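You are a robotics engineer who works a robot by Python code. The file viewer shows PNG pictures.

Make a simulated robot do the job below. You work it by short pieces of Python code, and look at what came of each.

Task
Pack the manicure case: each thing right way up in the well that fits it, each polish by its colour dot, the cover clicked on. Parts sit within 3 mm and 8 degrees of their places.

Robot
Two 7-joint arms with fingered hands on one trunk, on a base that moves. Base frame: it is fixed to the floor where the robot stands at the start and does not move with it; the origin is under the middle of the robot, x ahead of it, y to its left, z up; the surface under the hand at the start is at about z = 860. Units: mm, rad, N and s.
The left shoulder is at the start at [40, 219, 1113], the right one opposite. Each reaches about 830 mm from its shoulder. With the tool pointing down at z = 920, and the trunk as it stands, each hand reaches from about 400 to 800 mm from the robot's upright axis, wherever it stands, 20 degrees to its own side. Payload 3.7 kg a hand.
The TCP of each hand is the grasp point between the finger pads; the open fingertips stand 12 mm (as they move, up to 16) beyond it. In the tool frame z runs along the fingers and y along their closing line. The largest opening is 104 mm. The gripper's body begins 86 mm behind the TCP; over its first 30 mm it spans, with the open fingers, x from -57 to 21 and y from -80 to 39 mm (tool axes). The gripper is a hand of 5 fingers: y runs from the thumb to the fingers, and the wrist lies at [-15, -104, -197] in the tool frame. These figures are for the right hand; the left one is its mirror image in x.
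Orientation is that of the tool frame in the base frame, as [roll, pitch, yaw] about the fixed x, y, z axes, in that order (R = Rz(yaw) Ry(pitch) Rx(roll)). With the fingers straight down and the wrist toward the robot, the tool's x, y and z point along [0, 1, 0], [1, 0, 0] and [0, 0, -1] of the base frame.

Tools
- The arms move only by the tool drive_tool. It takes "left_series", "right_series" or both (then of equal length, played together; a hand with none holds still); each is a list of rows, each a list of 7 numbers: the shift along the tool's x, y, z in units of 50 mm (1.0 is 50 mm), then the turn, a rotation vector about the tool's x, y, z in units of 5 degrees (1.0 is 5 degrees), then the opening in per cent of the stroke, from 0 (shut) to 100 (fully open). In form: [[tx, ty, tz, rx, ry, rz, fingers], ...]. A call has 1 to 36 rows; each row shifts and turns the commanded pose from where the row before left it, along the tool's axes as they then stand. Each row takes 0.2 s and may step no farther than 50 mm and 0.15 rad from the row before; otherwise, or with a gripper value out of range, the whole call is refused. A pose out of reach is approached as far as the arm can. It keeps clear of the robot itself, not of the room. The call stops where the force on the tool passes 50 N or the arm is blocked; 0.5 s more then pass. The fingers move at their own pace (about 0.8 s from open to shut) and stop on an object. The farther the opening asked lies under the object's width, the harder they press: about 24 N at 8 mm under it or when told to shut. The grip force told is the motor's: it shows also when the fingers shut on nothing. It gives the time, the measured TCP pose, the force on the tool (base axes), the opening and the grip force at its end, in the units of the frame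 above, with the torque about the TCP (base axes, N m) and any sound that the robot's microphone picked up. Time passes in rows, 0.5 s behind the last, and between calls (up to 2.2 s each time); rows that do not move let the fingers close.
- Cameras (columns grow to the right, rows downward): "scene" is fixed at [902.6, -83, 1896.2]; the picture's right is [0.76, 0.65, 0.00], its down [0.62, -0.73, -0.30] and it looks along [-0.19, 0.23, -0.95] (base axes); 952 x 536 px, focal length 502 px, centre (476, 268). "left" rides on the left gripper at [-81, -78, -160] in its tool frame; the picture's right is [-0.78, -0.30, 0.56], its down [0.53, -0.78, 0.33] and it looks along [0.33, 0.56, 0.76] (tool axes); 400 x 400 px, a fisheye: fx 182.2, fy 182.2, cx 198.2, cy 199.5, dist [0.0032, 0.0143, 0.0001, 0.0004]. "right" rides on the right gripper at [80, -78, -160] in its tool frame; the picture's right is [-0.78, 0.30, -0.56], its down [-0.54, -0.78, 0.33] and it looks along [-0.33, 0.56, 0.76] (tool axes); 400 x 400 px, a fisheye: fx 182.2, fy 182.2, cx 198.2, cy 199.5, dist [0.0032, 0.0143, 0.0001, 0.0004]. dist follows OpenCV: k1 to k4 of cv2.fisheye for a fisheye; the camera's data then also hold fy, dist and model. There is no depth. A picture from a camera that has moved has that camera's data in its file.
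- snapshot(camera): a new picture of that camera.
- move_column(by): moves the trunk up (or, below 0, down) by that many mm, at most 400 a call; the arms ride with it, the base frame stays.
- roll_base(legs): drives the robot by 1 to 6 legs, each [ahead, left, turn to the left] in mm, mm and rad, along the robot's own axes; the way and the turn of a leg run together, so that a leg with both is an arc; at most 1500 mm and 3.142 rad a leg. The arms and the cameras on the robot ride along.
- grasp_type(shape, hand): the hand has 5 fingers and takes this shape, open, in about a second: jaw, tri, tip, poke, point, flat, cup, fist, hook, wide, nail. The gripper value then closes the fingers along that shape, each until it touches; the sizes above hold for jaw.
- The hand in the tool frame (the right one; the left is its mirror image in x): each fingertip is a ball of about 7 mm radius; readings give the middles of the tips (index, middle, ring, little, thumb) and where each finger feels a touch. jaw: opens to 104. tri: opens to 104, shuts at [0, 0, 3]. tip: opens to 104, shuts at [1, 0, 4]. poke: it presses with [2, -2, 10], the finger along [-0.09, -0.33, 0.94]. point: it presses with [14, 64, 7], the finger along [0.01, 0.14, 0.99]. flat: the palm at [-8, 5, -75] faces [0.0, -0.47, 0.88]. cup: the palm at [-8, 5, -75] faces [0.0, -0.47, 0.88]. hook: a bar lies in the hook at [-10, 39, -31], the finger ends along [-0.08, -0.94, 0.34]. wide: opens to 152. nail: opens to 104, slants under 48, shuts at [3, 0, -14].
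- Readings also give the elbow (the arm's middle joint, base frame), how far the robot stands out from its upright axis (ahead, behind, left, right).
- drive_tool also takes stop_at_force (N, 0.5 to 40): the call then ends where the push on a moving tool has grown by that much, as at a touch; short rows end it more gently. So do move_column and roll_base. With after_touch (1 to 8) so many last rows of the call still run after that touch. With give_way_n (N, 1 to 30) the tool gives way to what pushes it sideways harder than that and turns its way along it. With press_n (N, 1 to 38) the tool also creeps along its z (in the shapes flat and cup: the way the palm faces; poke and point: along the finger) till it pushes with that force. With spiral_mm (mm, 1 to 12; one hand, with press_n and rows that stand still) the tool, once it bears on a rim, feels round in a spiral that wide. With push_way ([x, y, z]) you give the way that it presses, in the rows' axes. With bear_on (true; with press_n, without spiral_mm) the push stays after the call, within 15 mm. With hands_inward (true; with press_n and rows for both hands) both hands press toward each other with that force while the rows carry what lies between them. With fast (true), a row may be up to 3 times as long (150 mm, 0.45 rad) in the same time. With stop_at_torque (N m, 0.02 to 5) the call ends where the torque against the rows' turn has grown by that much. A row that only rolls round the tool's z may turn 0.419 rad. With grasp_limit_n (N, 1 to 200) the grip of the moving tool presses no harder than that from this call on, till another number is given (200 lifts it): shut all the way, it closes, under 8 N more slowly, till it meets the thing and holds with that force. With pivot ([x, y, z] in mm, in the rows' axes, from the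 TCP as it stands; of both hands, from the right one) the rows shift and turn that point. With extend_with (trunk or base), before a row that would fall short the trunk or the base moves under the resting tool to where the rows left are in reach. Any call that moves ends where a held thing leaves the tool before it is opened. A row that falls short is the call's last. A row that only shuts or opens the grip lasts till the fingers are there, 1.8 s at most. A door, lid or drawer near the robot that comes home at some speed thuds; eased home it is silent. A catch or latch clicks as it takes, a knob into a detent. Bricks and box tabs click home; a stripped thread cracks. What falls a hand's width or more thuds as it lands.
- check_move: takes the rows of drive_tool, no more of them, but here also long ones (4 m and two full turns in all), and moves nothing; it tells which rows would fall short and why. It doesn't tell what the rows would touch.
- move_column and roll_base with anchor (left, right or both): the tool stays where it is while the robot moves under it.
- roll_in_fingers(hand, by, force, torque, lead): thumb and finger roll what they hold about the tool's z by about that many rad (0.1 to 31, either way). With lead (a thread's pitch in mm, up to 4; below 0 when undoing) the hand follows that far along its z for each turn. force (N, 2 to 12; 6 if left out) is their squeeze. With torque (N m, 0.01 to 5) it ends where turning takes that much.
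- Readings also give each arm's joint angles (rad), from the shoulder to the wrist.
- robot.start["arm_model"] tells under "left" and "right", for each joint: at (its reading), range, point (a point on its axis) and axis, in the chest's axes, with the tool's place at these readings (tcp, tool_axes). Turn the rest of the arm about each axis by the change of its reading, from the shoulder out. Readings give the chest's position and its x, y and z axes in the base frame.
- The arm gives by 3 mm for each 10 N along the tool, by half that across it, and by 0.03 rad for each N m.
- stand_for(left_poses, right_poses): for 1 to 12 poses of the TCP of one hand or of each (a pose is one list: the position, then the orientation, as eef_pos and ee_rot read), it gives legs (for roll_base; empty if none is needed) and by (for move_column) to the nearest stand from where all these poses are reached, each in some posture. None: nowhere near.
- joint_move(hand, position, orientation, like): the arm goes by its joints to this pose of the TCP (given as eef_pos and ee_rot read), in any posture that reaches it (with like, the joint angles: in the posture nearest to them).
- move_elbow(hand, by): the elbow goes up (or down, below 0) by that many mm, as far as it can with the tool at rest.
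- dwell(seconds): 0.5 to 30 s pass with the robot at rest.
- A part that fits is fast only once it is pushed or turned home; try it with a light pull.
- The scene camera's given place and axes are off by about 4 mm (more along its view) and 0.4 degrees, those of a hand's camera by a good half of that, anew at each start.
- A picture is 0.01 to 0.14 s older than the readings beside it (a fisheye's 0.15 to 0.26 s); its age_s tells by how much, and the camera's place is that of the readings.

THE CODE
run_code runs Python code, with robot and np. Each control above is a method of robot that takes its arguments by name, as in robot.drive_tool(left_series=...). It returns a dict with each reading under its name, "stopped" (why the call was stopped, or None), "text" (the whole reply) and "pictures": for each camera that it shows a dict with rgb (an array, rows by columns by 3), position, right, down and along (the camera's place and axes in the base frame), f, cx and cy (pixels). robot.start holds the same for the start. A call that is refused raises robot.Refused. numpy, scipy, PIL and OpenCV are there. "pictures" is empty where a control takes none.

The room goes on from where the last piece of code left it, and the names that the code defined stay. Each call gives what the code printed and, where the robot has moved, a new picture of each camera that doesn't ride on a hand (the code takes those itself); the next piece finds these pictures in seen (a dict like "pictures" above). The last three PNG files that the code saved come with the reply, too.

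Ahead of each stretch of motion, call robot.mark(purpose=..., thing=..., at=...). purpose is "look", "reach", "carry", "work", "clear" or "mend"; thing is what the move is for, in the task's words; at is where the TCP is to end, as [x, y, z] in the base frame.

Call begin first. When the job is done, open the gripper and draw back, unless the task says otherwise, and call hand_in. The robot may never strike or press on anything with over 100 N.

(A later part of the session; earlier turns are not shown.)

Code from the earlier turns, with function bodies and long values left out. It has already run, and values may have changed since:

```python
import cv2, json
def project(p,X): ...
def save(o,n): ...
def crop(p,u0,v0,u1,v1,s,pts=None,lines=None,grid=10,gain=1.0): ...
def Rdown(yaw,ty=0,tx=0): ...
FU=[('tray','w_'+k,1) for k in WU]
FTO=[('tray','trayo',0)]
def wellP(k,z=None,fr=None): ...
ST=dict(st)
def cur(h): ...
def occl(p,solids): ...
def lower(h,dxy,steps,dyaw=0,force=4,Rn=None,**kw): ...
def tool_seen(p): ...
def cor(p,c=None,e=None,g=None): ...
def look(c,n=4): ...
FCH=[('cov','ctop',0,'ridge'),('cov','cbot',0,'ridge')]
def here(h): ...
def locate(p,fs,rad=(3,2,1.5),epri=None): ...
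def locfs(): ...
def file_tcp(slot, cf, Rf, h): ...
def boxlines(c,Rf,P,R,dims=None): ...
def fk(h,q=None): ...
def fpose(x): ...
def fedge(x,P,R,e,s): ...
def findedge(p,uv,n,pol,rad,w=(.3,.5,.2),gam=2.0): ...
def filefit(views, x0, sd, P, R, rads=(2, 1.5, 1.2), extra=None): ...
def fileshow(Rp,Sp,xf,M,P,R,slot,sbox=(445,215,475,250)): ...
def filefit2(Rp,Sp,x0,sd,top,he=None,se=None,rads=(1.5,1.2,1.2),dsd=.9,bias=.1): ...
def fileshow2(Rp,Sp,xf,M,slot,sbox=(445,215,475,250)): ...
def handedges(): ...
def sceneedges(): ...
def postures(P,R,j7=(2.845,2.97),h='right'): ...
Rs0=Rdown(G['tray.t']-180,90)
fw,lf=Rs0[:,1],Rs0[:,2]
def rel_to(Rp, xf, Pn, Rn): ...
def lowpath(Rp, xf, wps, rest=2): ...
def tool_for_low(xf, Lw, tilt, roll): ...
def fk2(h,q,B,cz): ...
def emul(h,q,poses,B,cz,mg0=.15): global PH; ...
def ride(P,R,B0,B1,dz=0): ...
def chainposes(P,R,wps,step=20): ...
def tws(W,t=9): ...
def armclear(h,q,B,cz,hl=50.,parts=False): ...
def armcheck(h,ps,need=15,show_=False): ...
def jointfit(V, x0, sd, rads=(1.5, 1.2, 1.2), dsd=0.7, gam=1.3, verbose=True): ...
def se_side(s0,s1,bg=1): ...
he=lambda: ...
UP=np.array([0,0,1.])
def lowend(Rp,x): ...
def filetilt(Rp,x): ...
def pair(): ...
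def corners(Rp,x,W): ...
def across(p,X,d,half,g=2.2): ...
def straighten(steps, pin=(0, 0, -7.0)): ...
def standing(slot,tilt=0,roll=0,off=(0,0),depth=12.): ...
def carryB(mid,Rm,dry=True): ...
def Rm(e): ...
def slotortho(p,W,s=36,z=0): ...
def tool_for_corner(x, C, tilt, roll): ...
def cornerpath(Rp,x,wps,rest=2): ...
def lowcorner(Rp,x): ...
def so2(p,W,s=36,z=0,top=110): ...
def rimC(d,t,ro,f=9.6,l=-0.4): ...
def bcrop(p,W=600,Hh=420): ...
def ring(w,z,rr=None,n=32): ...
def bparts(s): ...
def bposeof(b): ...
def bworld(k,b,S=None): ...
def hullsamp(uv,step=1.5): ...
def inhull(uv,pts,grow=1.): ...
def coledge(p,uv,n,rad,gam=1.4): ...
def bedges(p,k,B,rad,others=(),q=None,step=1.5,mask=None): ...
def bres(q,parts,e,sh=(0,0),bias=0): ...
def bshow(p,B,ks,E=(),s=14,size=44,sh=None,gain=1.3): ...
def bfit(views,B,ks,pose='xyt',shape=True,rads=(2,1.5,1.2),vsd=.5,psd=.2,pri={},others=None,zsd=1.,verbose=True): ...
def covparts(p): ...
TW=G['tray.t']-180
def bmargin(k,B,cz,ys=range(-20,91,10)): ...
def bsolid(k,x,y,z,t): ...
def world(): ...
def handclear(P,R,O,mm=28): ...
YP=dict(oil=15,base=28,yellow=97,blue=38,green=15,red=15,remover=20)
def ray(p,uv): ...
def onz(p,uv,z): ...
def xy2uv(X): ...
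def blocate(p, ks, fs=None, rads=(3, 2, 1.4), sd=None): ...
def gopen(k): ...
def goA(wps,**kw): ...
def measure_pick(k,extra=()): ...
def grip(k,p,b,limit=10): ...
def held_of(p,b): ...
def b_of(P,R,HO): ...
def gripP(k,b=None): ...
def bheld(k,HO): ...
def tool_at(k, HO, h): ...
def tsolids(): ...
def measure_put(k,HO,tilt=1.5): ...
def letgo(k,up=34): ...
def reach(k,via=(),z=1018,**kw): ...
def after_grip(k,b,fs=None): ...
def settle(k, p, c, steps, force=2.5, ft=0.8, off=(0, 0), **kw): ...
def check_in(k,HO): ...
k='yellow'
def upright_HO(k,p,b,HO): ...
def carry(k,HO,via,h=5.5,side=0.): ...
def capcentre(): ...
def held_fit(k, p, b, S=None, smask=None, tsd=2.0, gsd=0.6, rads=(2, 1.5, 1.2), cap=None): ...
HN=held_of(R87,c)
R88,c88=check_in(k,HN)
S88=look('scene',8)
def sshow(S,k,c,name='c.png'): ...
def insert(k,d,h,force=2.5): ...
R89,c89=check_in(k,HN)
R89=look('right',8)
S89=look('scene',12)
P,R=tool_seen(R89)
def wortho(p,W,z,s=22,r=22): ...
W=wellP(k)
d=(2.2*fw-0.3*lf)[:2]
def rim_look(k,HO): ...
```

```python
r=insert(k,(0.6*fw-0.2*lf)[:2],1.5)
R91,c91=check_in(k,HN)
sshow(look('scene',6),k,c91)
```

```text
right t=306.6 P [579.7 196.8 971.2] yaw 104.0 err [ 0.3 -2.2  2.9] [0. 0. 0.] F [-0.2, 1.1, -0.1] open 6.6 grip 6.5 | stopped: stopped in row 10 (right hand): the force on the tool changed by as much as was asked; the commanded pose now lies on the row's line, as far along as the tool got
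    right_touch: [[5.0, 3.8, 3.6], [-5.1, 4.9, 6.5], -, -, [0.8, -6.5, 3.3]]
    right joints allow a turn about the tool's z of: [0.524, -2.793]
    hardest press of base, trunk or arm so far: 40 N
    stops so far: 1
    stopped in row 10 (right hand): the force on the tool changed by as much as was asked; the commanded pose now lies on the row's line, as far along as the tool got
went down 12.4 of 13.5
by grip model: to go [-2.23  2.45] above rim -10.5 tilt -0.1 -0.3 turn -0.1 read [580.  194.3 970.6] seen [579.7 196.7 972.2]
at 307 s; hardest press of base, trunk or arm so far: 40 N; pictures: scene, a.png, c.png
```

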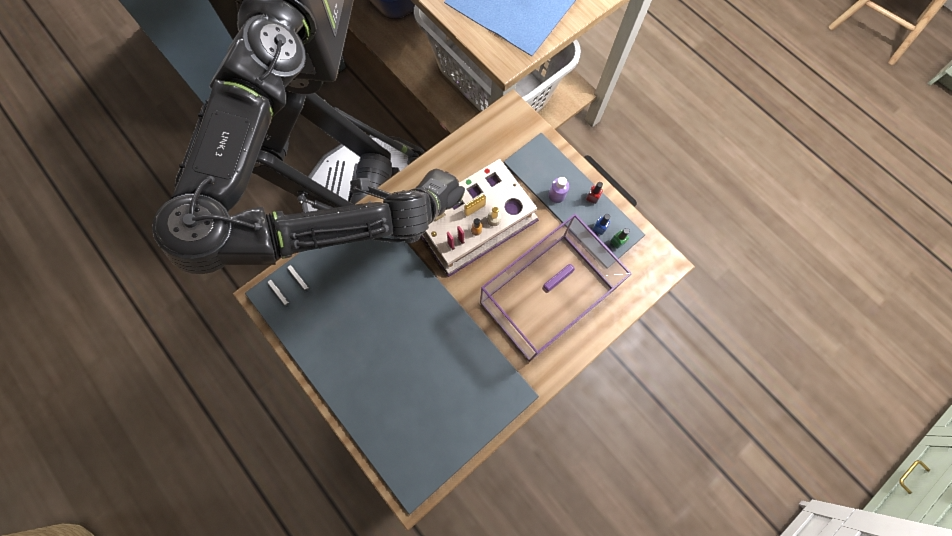

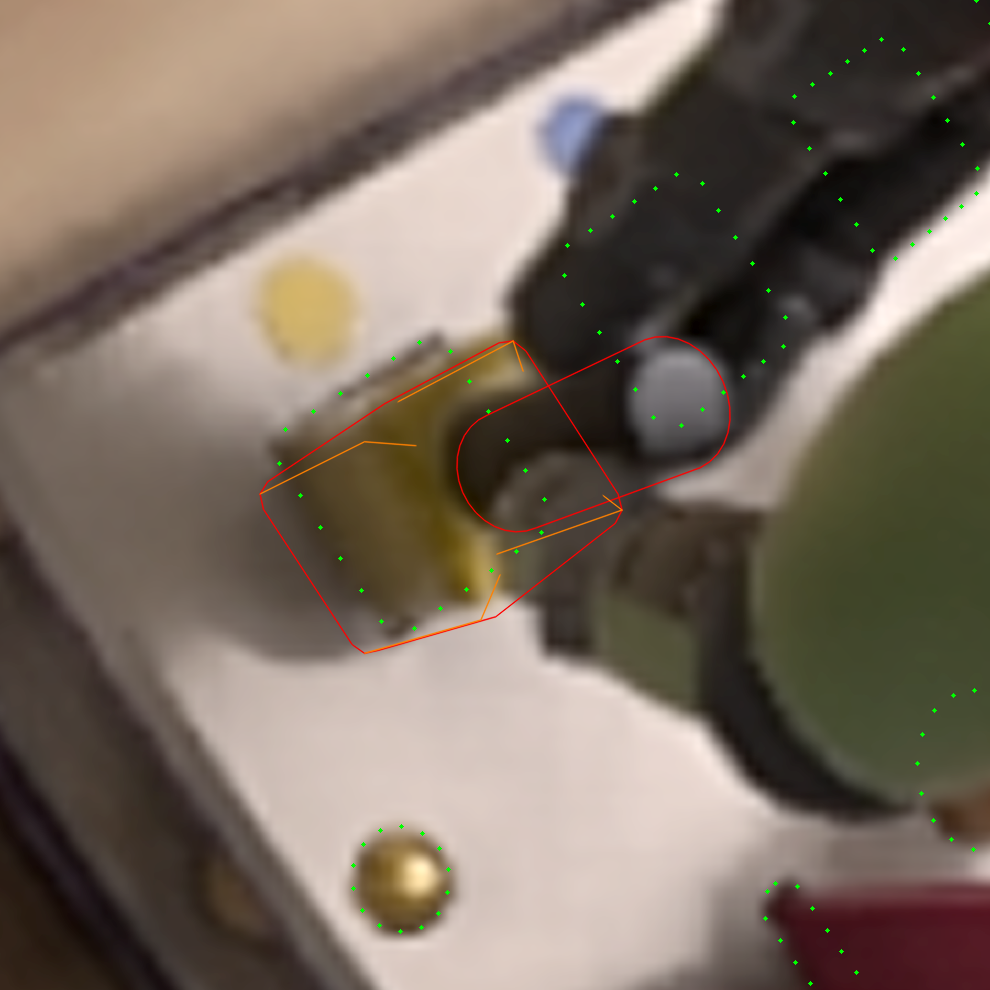

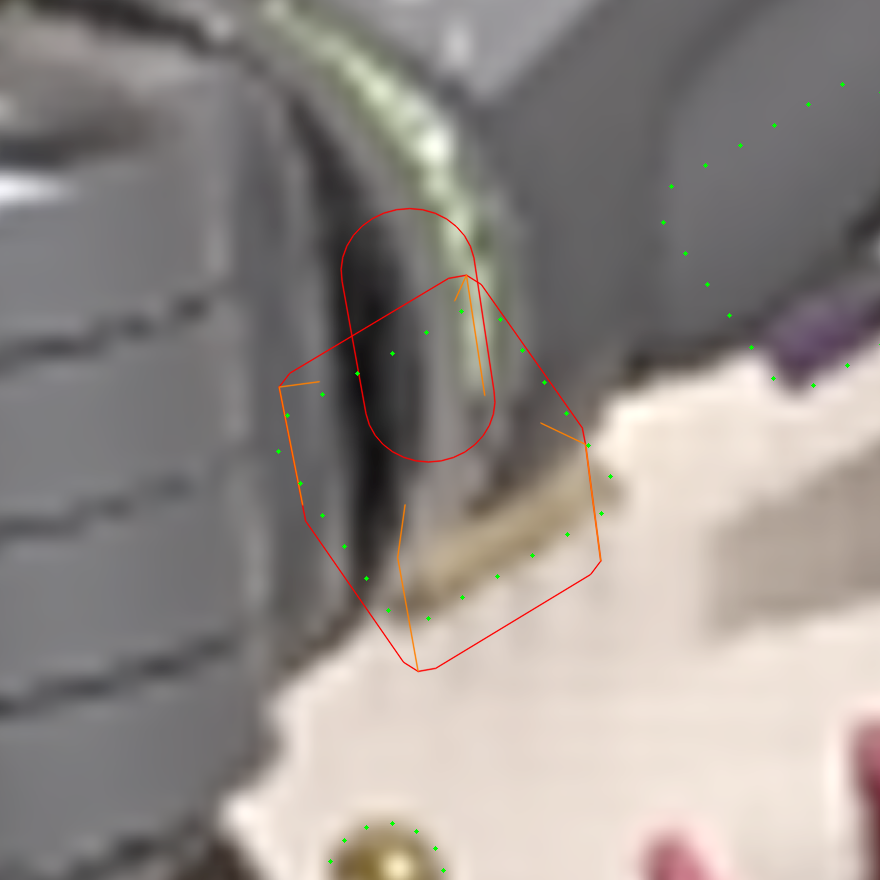

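```python
letgo('yellow',up=38)
k='blue'
r=reach(k,via=[(720,385)],z=1022)
R92,b92=measure_pick(k)
S92=look('scene',6);save(crop(cor(S92),410,150,550,280,7,gain=1.2,lines=standing('slot1')+standing('slot2')),'b.png')
```

```text
right t=308.7 P [ 579.5  196.5 1009. ] yaw 104.0 err [-0.2 -0.3 -0.2] [0. 0. 0.] F [-1.3, -0.3, 0.2] open 24.3 grip 0.1 | stopped: None
    right joints allow a turn about the tool's z of: [0.698, -2.793]
    hardest press of base, trunk or arm so far: 40 N
    stops so far: 1
rows 16 clearance [('bluecap', (17.2, 13)), ('greencap', (20.2, 13)), ('yellowcap', (22.0, 0)), ('cover', (31.4, 15)), ('basecap', (33.9, 4)), ('thandle', (36.0, 2))]
arm clearance (elbow, forearm, wrist) [123. 120. 136.] end [ 1.16  0.68 -1.05  1.14  0.98 -1.05  0.33] elbow [ 598.  117. 1137.] jump 0.23
right t=312.0 P [856.1 421.8 957.4] yaw 38.1 err [ 0.9  0.8 -1. ] [-0.04 -0.22  0.06] F [0.4, -0.4, -0.3] open 28.8 grip 0.1 | stopped: None
    left_mean force: [-0.06, 0.37, 0.22]
    right_mean force: [0.1, 0.16, 0.31]
    right joints allow a turn about the tool's z of: [1.571, -0.873]
    hardest press of base, trunk or arm so far: 40 N
    stops so far: 1
e [-1.1  1.6  0.3 -1.3 -1.7 -1.2] tool [855.4 420.8 958.5] read [856.4 419.3 956.8] bottle moved [ 0.2 -0. ] to go [  0.3  -2.3 -28.7]
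at 312 s; hardest press of base, trunk or arm so far: 40 N; pictures: scene, a.png, b.png
```

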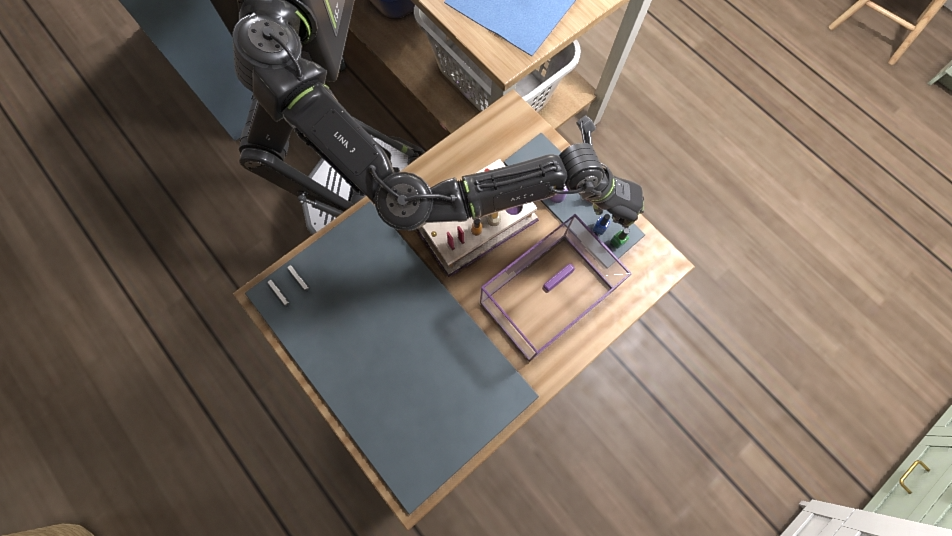

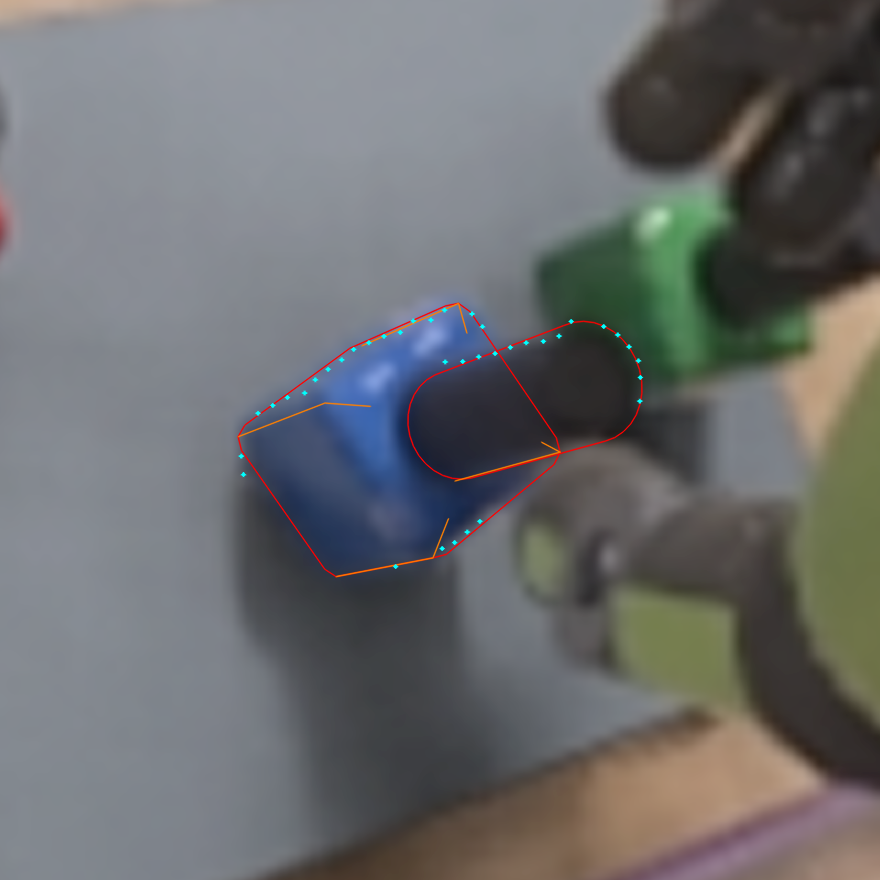

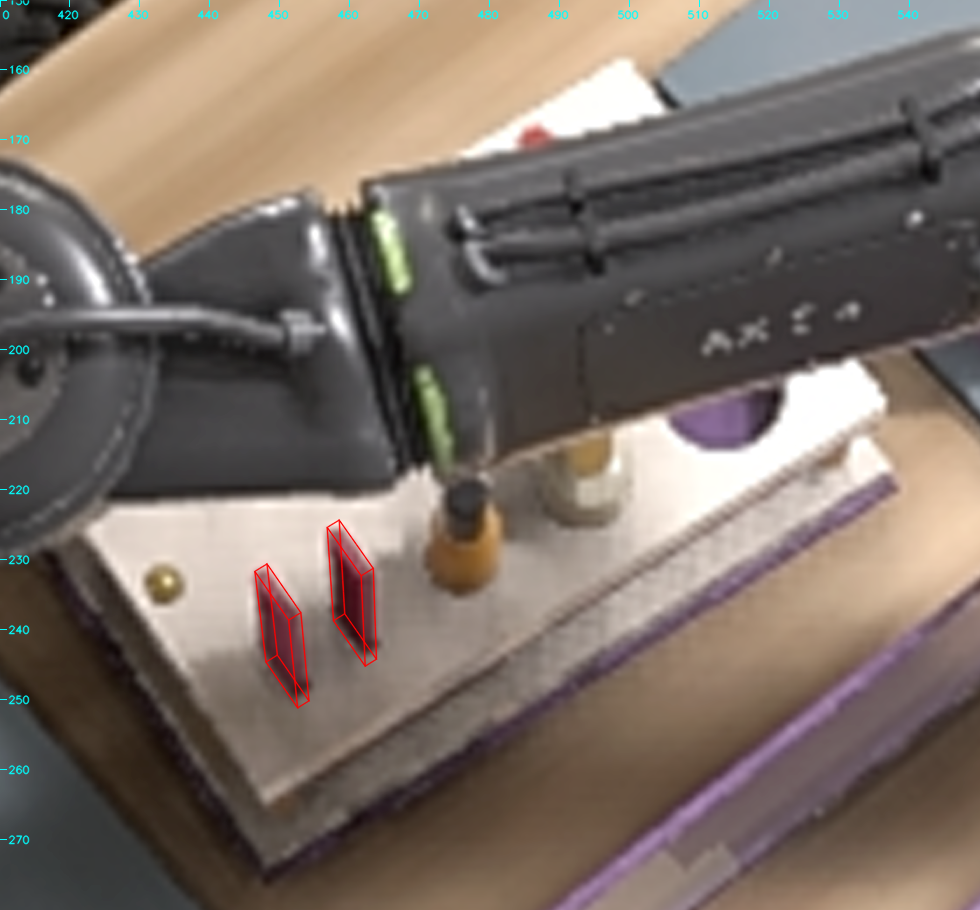

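```python
O={n:o for n,o in world().items() if not n.startswith(k)};hc=handclear(gripP(k),Rdown(YP[k]),O,29);print(hc);assert hc[0]>=4
r=grip(k,R92,b92,limit=7)
R93,HO=after_grip(k,b92)
```

```text
(11, 'greencap')
right t=314.6 P [855.9 420.  930. ] yaw 38.2 err [-0.5  0.5  0.5] [0.14 0.19 0.07] F [-0.2, 0.1, -0.4] open 6.0 grip 4.9 | stopped: None
    left_mean force: [-0.12, 0.09, -0.11]
    right_mean force: [0.1, 0.18, 0.28]
    right_touch: [[3.7, 4.3, 3.9], [-5.4, 6.5, 4.3], -, -, [-0.1, -7.8, 2.8]]
    right joints allow a turn about the tool's z of: [1.396, -0.873]
    hardest press of base, trunk or arm so far: 40 N
    stops so far: 1
   tips [[9.3, 7.1, 4.0], [-9.1, 9.7, 4.0], [-24.5, -7.1, -58.2], [-35.9, -7.8, -64.6], [1.3, -12.6, 2.4]]
blue x=855.2(0.8) y=417.4(0.4) a=-1.5(0.9) b=-0.1(1.5) t=7.4(1.9) z=870.4
bias [0.03 0.  ] view shifts [[-0.0, 0.0]] pts 16 median 0.36
tool [855.3 419.4 930.8] read [856.2 417.5 929.4] in hand: bottom [-1.8 -1.4 60.4] top [-0.1 -0.4 -5. ] touch [[3.7, 4.3, 3.9], [-5.4, 6.5, 4.3], None, None, [-0.1, -7.8, 2.8]]
at 315 s; hardest press of base, trunk or arm so far: 40 N; pictures: scene, a.png
```

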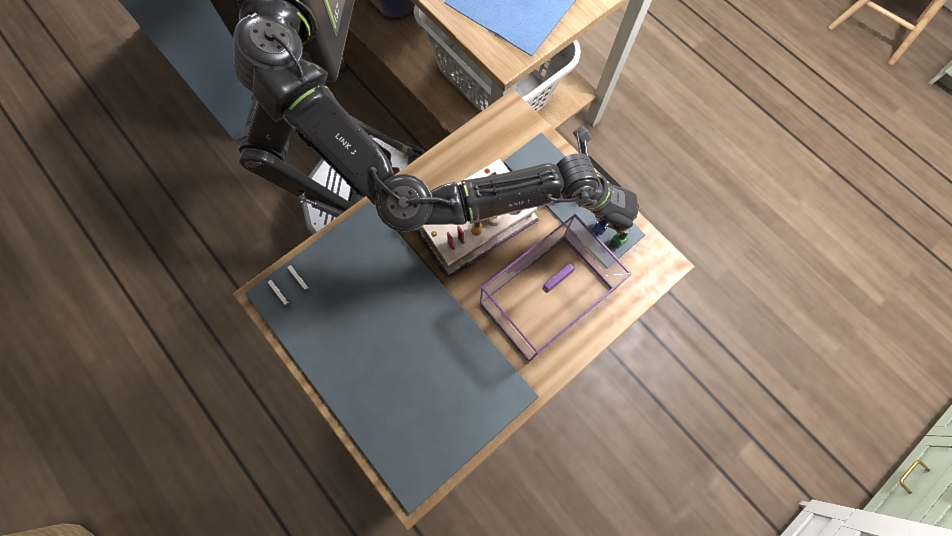

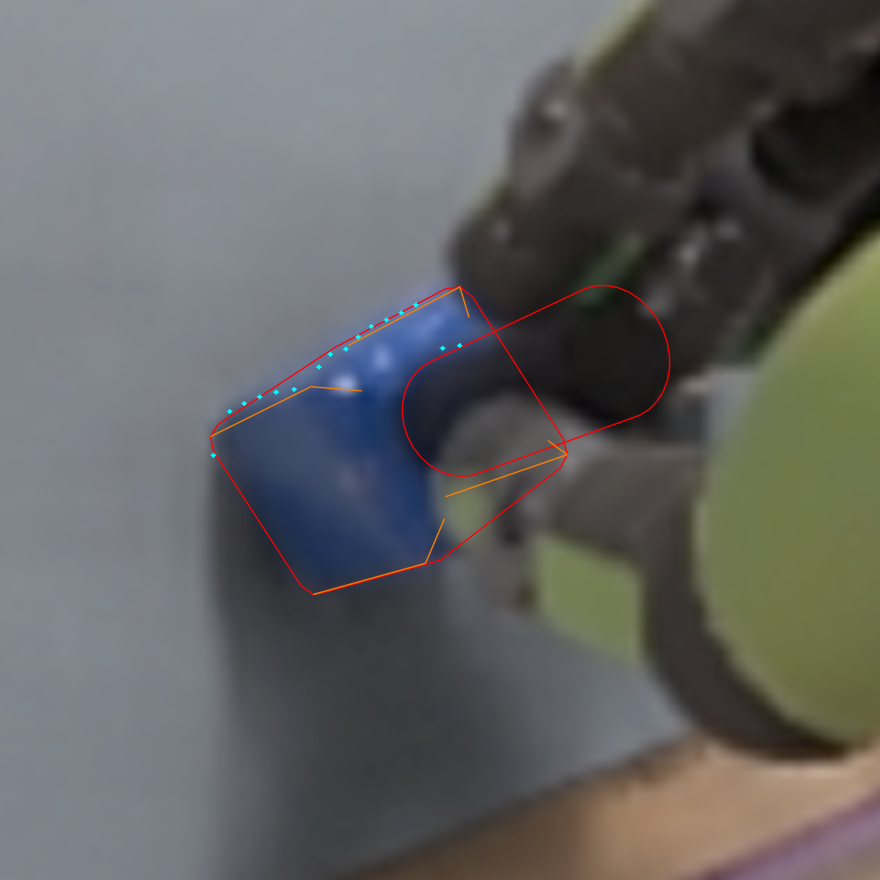

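```python
HO=upright_HO(k,R93,dict(b92,t=8.3),HO);print(HO[0].round(1))
wps=carry(k,HO,[(760,420,962),(625,365,960)],h=6.5)
r=goA(wps,hp=bheld(k,HO),blend=[22,60,60,14],v=38,acc=9);print(ST['right_fingertips'],ST['right_joint angles'])
R94,S94,c94=rim_look(k,HO)
c=held_fit(k,R94,c94)
```

```text
[-0.7 -0.3 60.4]
rows 18 clearance [('held-tray', (6.5, 15)), ('greencap', (14.9, 0)), ('held-thandle', (17.4, 12)), ('held-greenbody', (20.5, 0)), ('held-removercap', (21.2, 6)), ('held-yellowbody', (23.6, 17))]
arm clearance (elbow, forearm, wrist) [115. 105. 114.] end [ 0.76  1.53 -0.89  2.1   1.94 -0.99 -0.8 ] elbow [ 495. -110. 1218.] jump 0.22
right t=318.3 P [588.7 246.6 993.5] yaw 103.4 err [-1.1 -0.5  1.7] [-0.1   0.15 -0.01] F [-0.3, -0.9, -0.4] open 5.5 grip 5.3 | stopped: None
    left_mean force: [0.18, 0.07, 0.09]
    right_mean force: [0.08, -0.2, -1.14]
    right_touch: [[4.2, 2.7, 3.9], [-6.2, 5.1, 4.4], -, -, [-1.4, -7.1, 3.0]]
    right joints allow a turn about the tool's z of: [1.047, -2.967]
    hardest press of base, trunk or arm so far: 40 N
    stops so far: 1
[[7.7, 6.4, 4.2], [-9.1, 8.7, 4.2], [-25.5, -5.4, -64.0], [-35.8, -5.1, -68.9], [1.3, -12.6, 2.4]] [0.824, 1.539, -0.941, 2.105, 1.944, -0.993, -0.799]
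by grip model: base at (up,fwd,left) [ 9.9 -2.3  2.4] tilt -0.1 0.1 turn -0.0 read [589.  244.1 992.9] seen [588.7 247.5 994.6]
  shift per mm of height (fwd,left) [0.13 0.45]
  shift per mm of height (fwd,left) [-0.4   0.23]
x=590.4(0.3) y=246.6(0.4) a=-0.9(0.7) b=-1.7(0.8) t=71.7(1.5) | to go [ 0.19 -2.23] turn 2.0 above rim 9.9 in hand [-1.8 -1.3 60.4] [0. 0. 0.]
at 318 s; hardest press of base, trunk or arm so far: 40 N; pictures: scene, a.png, b.png
```

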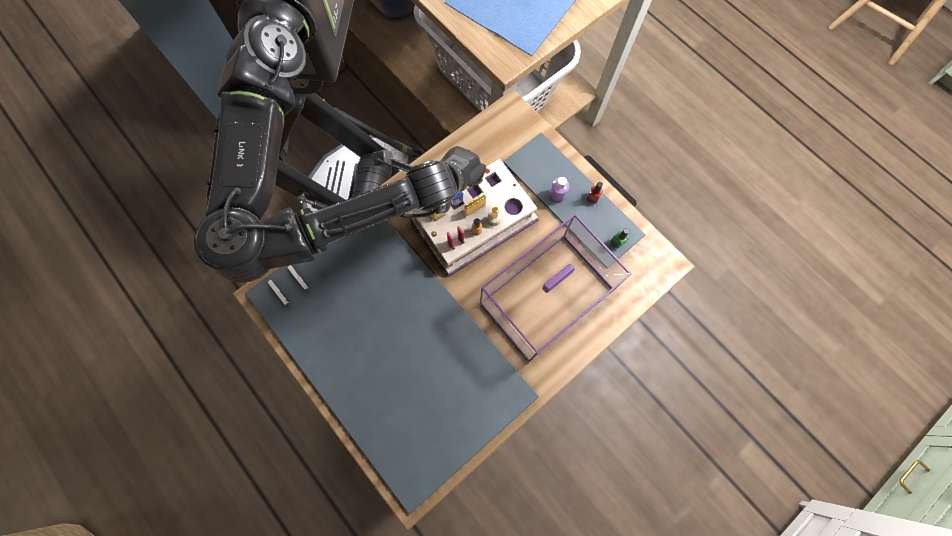

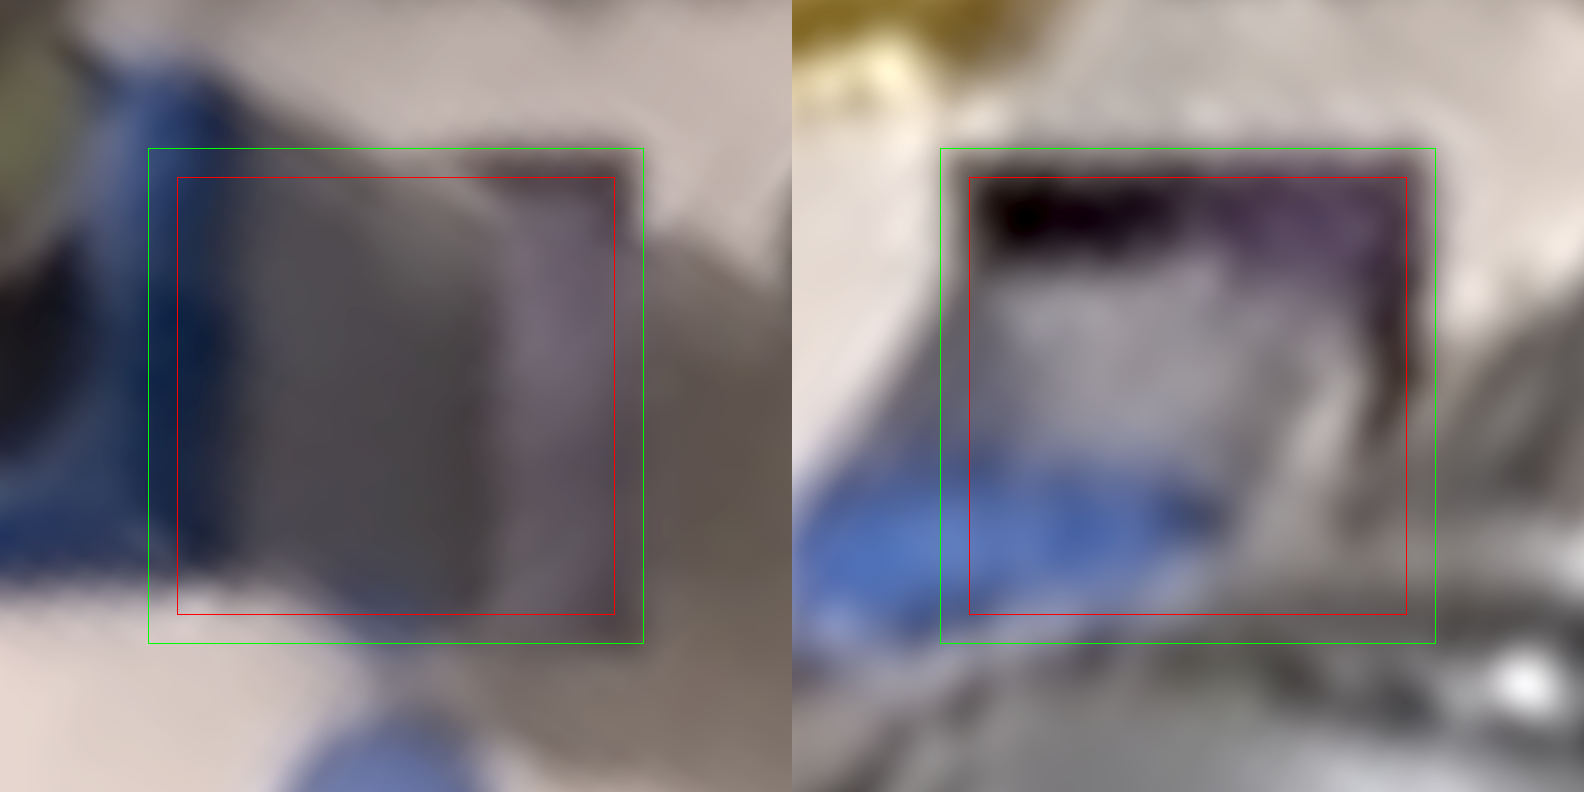

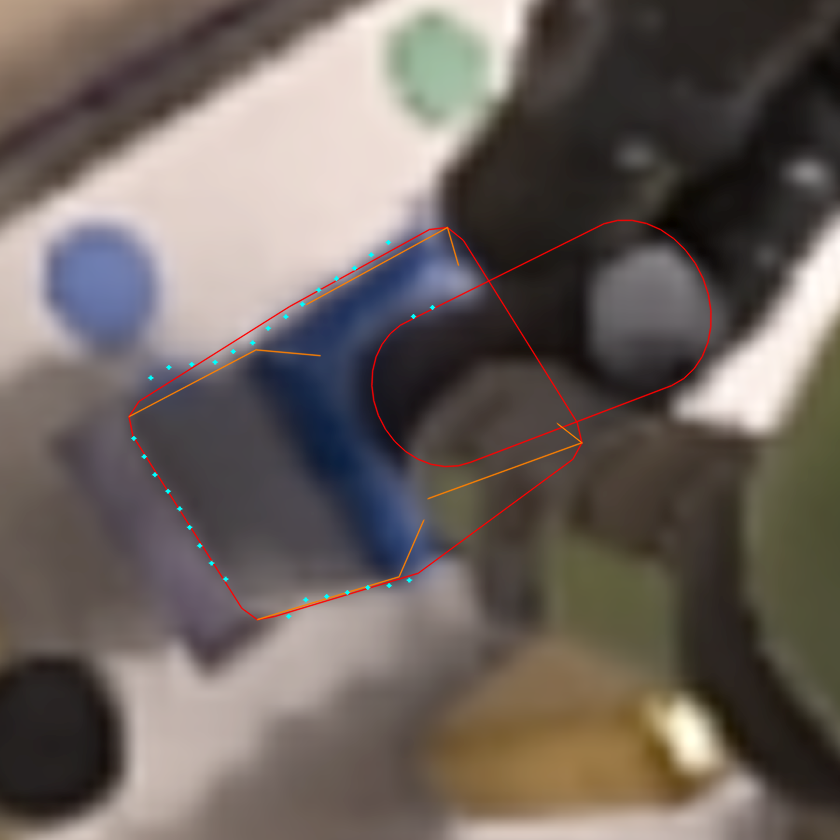

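```python
X=wellP(k)+Rs0@[9.9,-1.5,2.2];c=dict(x=X[0],y=X[1],z=X[2],a=-0.3,b=-0.6,t=TW+90-2.7);HN=held_of(R94,c)
r=settle(k,R94,c,[2.4,2.6,0.4])
R95,S95,c95=rim_look(k,HN)
```

```text
right t=319.4 P [590.4 245.7 987.1] yaw 105.7 err [ 0.4  1.9 -1. ] [ 0.02 -0.01 -0.41] F [0.1, -0.8, -1.1] open 5.5 grip 4.4 | stopped: None
    right_touch: [[4.1, 2.6, 4.3], [-5.5, 5.0, 3.7], -, -, [-0.5, -7.2, 3.2]]
    right joints allow a turn about the tool's z of: [1.222, -2.793]
    hardest press of base, trunk or arm so far: 40 N
    stops so far: 1
went down 6.4
by grip model: base at (up,fwd,left) [ 4.2 -0.2  0.6] tilt 0.1 -0.1 turn 0.4 read [590.7 243.2 986.5] seen [590.1 245.1 989. ]
  shift per mm of height (fwd,left) [0.1  0.48]
  shift per mm of height (fwd,left) [-0.4   0.23]
at 319 s; hardest press of base, trunk or arm so far: 40 N; pictures: scene, a.png
```

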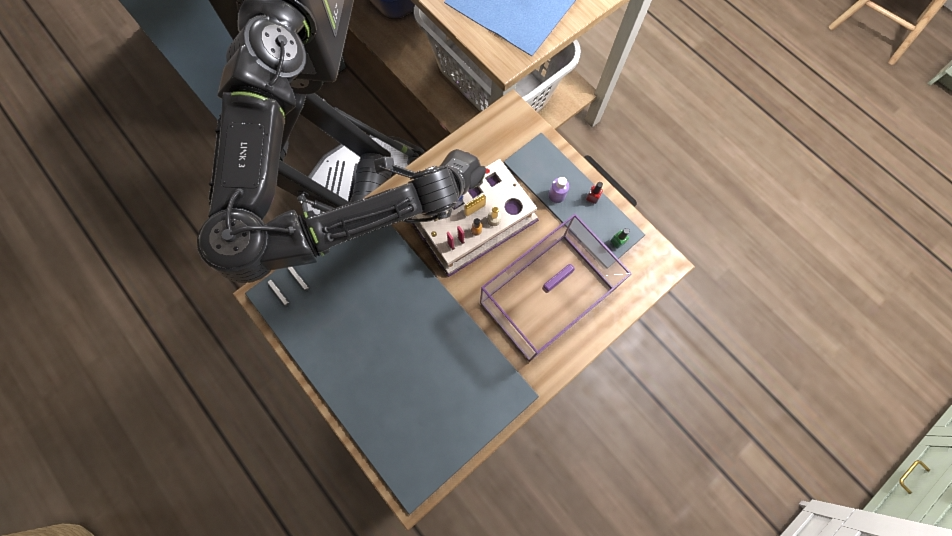

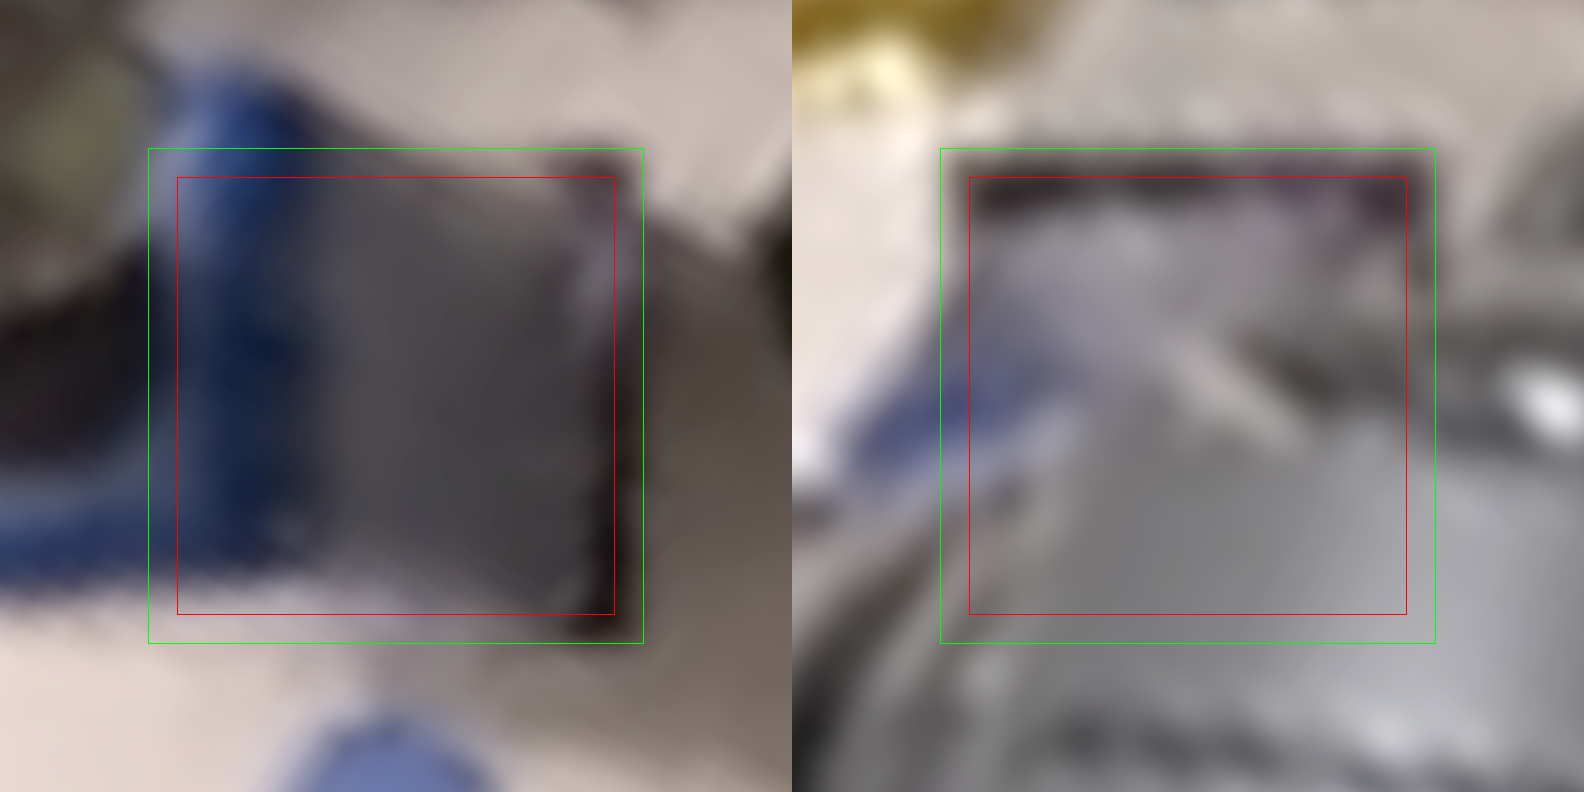

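```python
r=insert(k,(0.6*fw-0.1*lf)[:2],2.6)
R96,c96=check_in(k,HN)
```

```text
right t=322.0 P [591.5 243.2 972.1] yaw 105.6 err [ 0.6 -2.2  1.4] [ 0.03 -0.11 -0.11] F [-0.4, -0.5, 1.1] open 7.0 grip 6.2 | stopped: stopped in row 10 (right hand): the force on the tool changed by as much as was asked; the commanded pose now lies on the row's line, as far along as the tool got
    right_touch: [[3.9, 3.0, 4.0], [-6.3, 4.8, 3.9], -, -, [-1.0, -7.5, 2.6]]
    right joints allow a turn about the tool's z of: [1.222, -2.793]
    hardest press of base, trunk or arm so far: 40 N
    stops so far: 1
    stopped in row 10 (right hand): the force on the tool changed by as much as was asked; the commanded pose now lies on the row's line, as far along as the tool got
went down 15.0 of 14.6
by grip model: to go [-0.49  0.46] above rim -10.9 tilt 0.1 -0.1 turn 0.4 read [591.8 240.7 971.5] seen [590.5 244.1 973.9]
at 322 s; hardest press of base, trunk or arm so far: 40 N; pictures: scene, a.png
```

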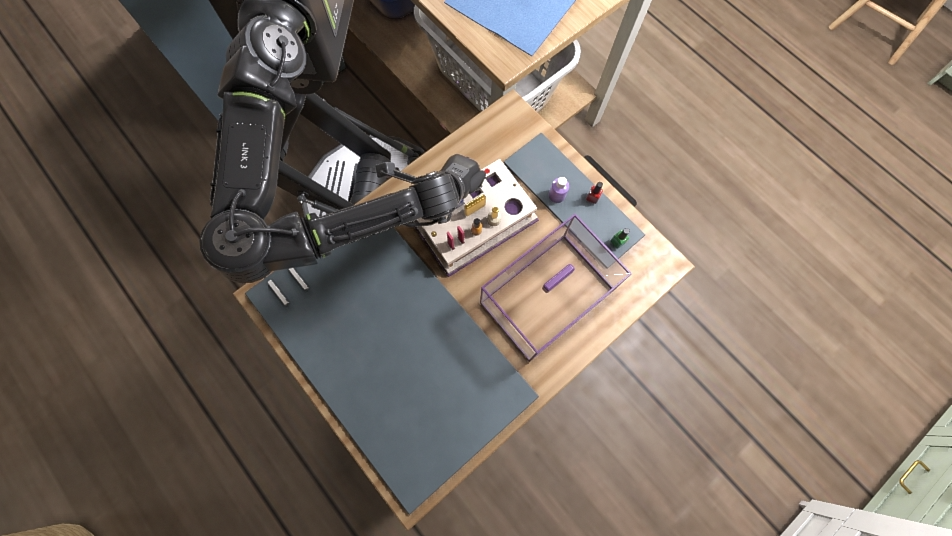

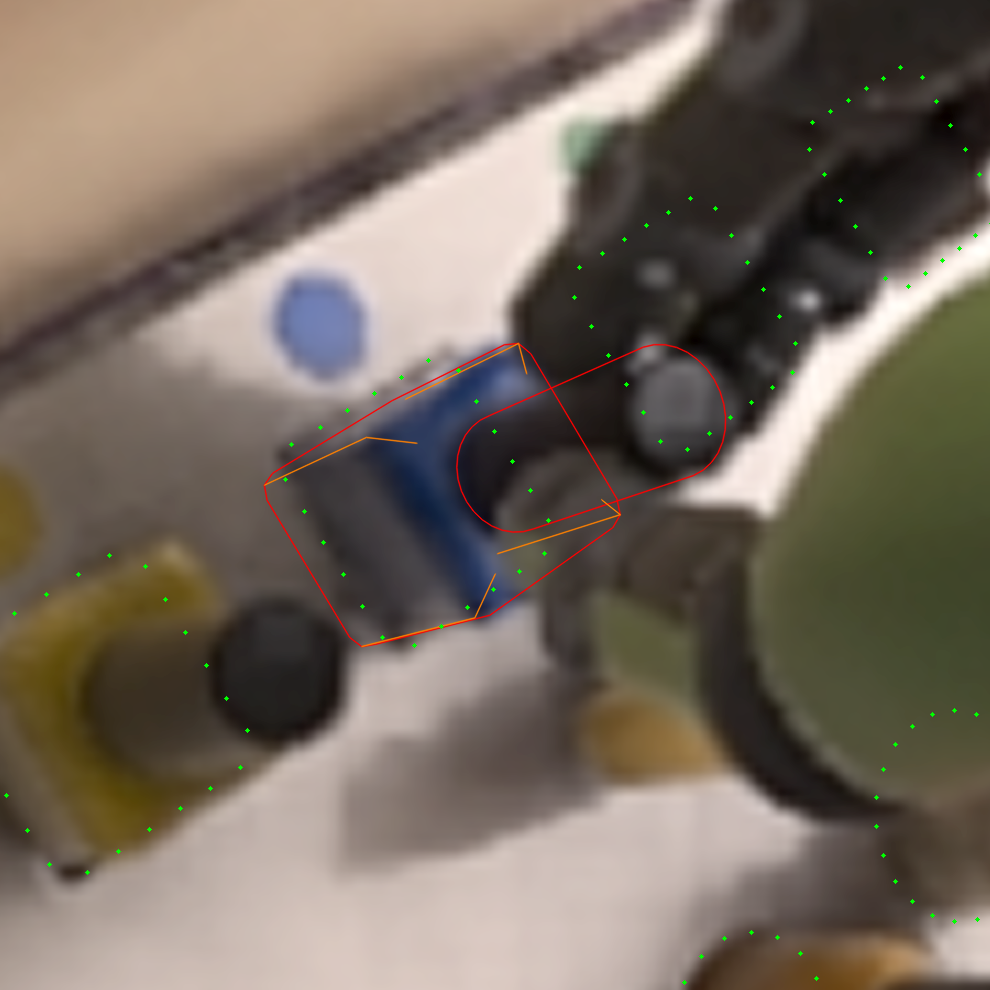

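```python
letgo('blue',up=38)
k='green'
r=reach(k,via=[(730,395)],z=1018)
R97,b97=measure_pick(k)
O={n:o for n,o in world().items() if not n.startswith(k)};print(handclear(gripP(k),Rdown(YP[k]),O,29),ST['right_joint angles'])
```

```text
right t=324.0 P [ 590.3  243.  1011.1] yaw 105.6 err [-1.2 -0.2  1. ] [0. 0. 0.] F [0.0, -0.1, -0.5] open 23.6 grip 0.1 | stopped: None
    right joints allow a turn about the tool's z of: [1.222, -2.793]
    hardest press of base, trunk or arm so far: 40 N
    stops so far: 1
rows 18 clearance [('greencap', (17.2, 15)), ('bluecap', (24.3, 0)), ('yellowcap', (32.2, 0)), ('cover', (36.0, 10)), ('thandle', (36.9, 2)), ('basecap', (37.6, 4))]
arm clearance (elbow, forearm, wrist) [111. 120. 129.] end [ 1.23  0.51 -1.04  0.85  0.74 -1.11  0.66] elbow [ 598.  173. 1145.] jump 0.20
right t=327.8 P [905.  423.  959.3] yaw 15.1 err [0.8 2.  0.9] [-0.13  0.06  0.14] F [0.8, -0.1, 0.2] open 28.3 grip 0.0 | stopped: None
    left_mean force: [0.0, -0.16, -0.19]
    right_mean force: [-0.04, 0.16, -0.24]
    right joints allow a turn about the tool's z of: [0.698, -0.698]
    hardest press of base, trunk or arm so far: 40 N
    stops so far: 1
e [ 0.8  1.3  1.3 -1.4  0.6 -2.2] tool [903.  421.8 958.8] read [905.3 420.5 958.7] bottle moved [-0.1  0. ] to go [  1.3  -3.3 -29. ]
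(33, 'cover') [1.237, 0.511, -1.026, 0.852, 0.733, -1.11, 0.646]
at 328 s; hardest press of base, trunk or arm so far: 40 N; pictures: scene, a.png
```

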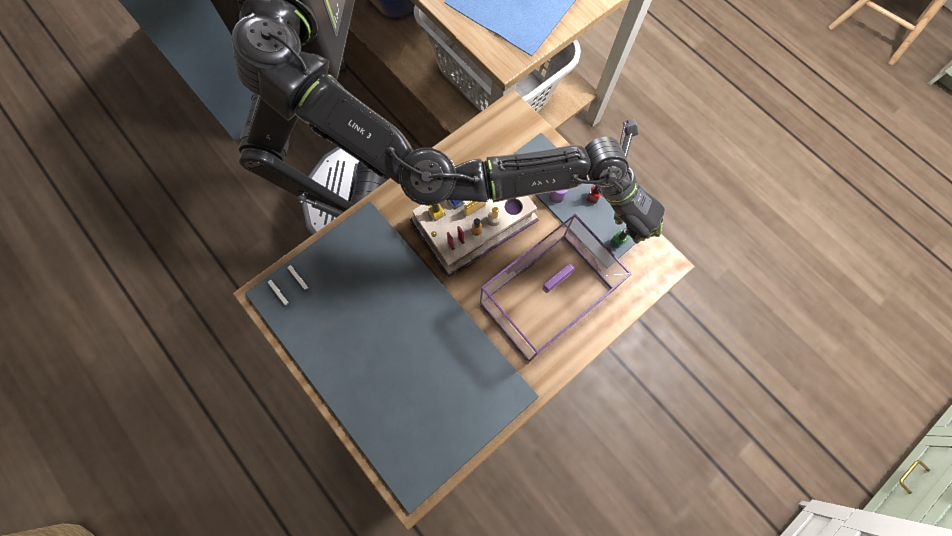

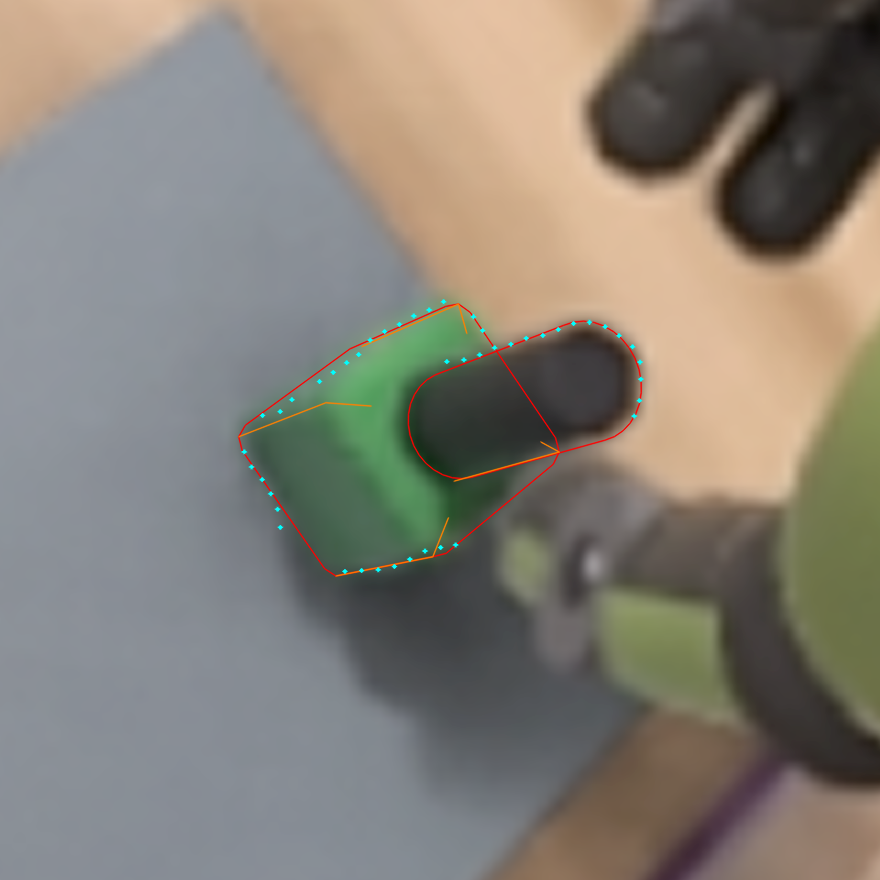

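```python
r=grip(k,R97,b97,limit=7)
R98,HO=after_grip(k,b97)
```

```text
right t=331.3 P [903.4 419.5 930.6] yaw 14.9 err [-2.9 -0.2 -0. ] [-0.   -0.   -0.04] F [-0.5, 0.0, -0.1] open 6.5 grip 5.2 | stopped: None
    left_mean force: [-0.02, 0.04, -0.09]
    right_mean force: [-0.01, -0.04, 0.15]
    right_touch: [[4.9, 5.5, 4.4], [-5.0, 5.1, 4.0], -, -, [-0.4, -7.3, 3.5]]
    right joints allow a turn about the tool's z of: [0.698, -0.698]
    hardest press of base, trunk or arm so far: 40 N
    stops so far: 1
   tips [[8.2, 8.8, 4.2], [-9.2, 8.4, 4.2], [-24.7, -6.1, -63.6], [-36.4, -5.9, -67.9], [0.7, -12.7, 2.6]]
green x=902.6(0.5) y=419.0(0.4) a=-0.6(0.9) b=-0.1(1.4) t=-14.6(2.0) z=870.4
bias [0.1 0. ] view shifts [[-0.0, 0.0]] pts 32 median 0.39
tool [903.5 417.6 928.3] read [903.7 417.  930. ] in hand: bottom [ 1.7 -0.5 57.9] top [ 2.3 -0.5 -7.5] touch [[4.9, 5.5, 4.4], [-5.0, 5.1, 4.0], None, None, [-0.4, -7.3, 3.5]]
at 331 s; hardest press of base, trunk or arm so far: 40 N; pictures: scene, a.png
```

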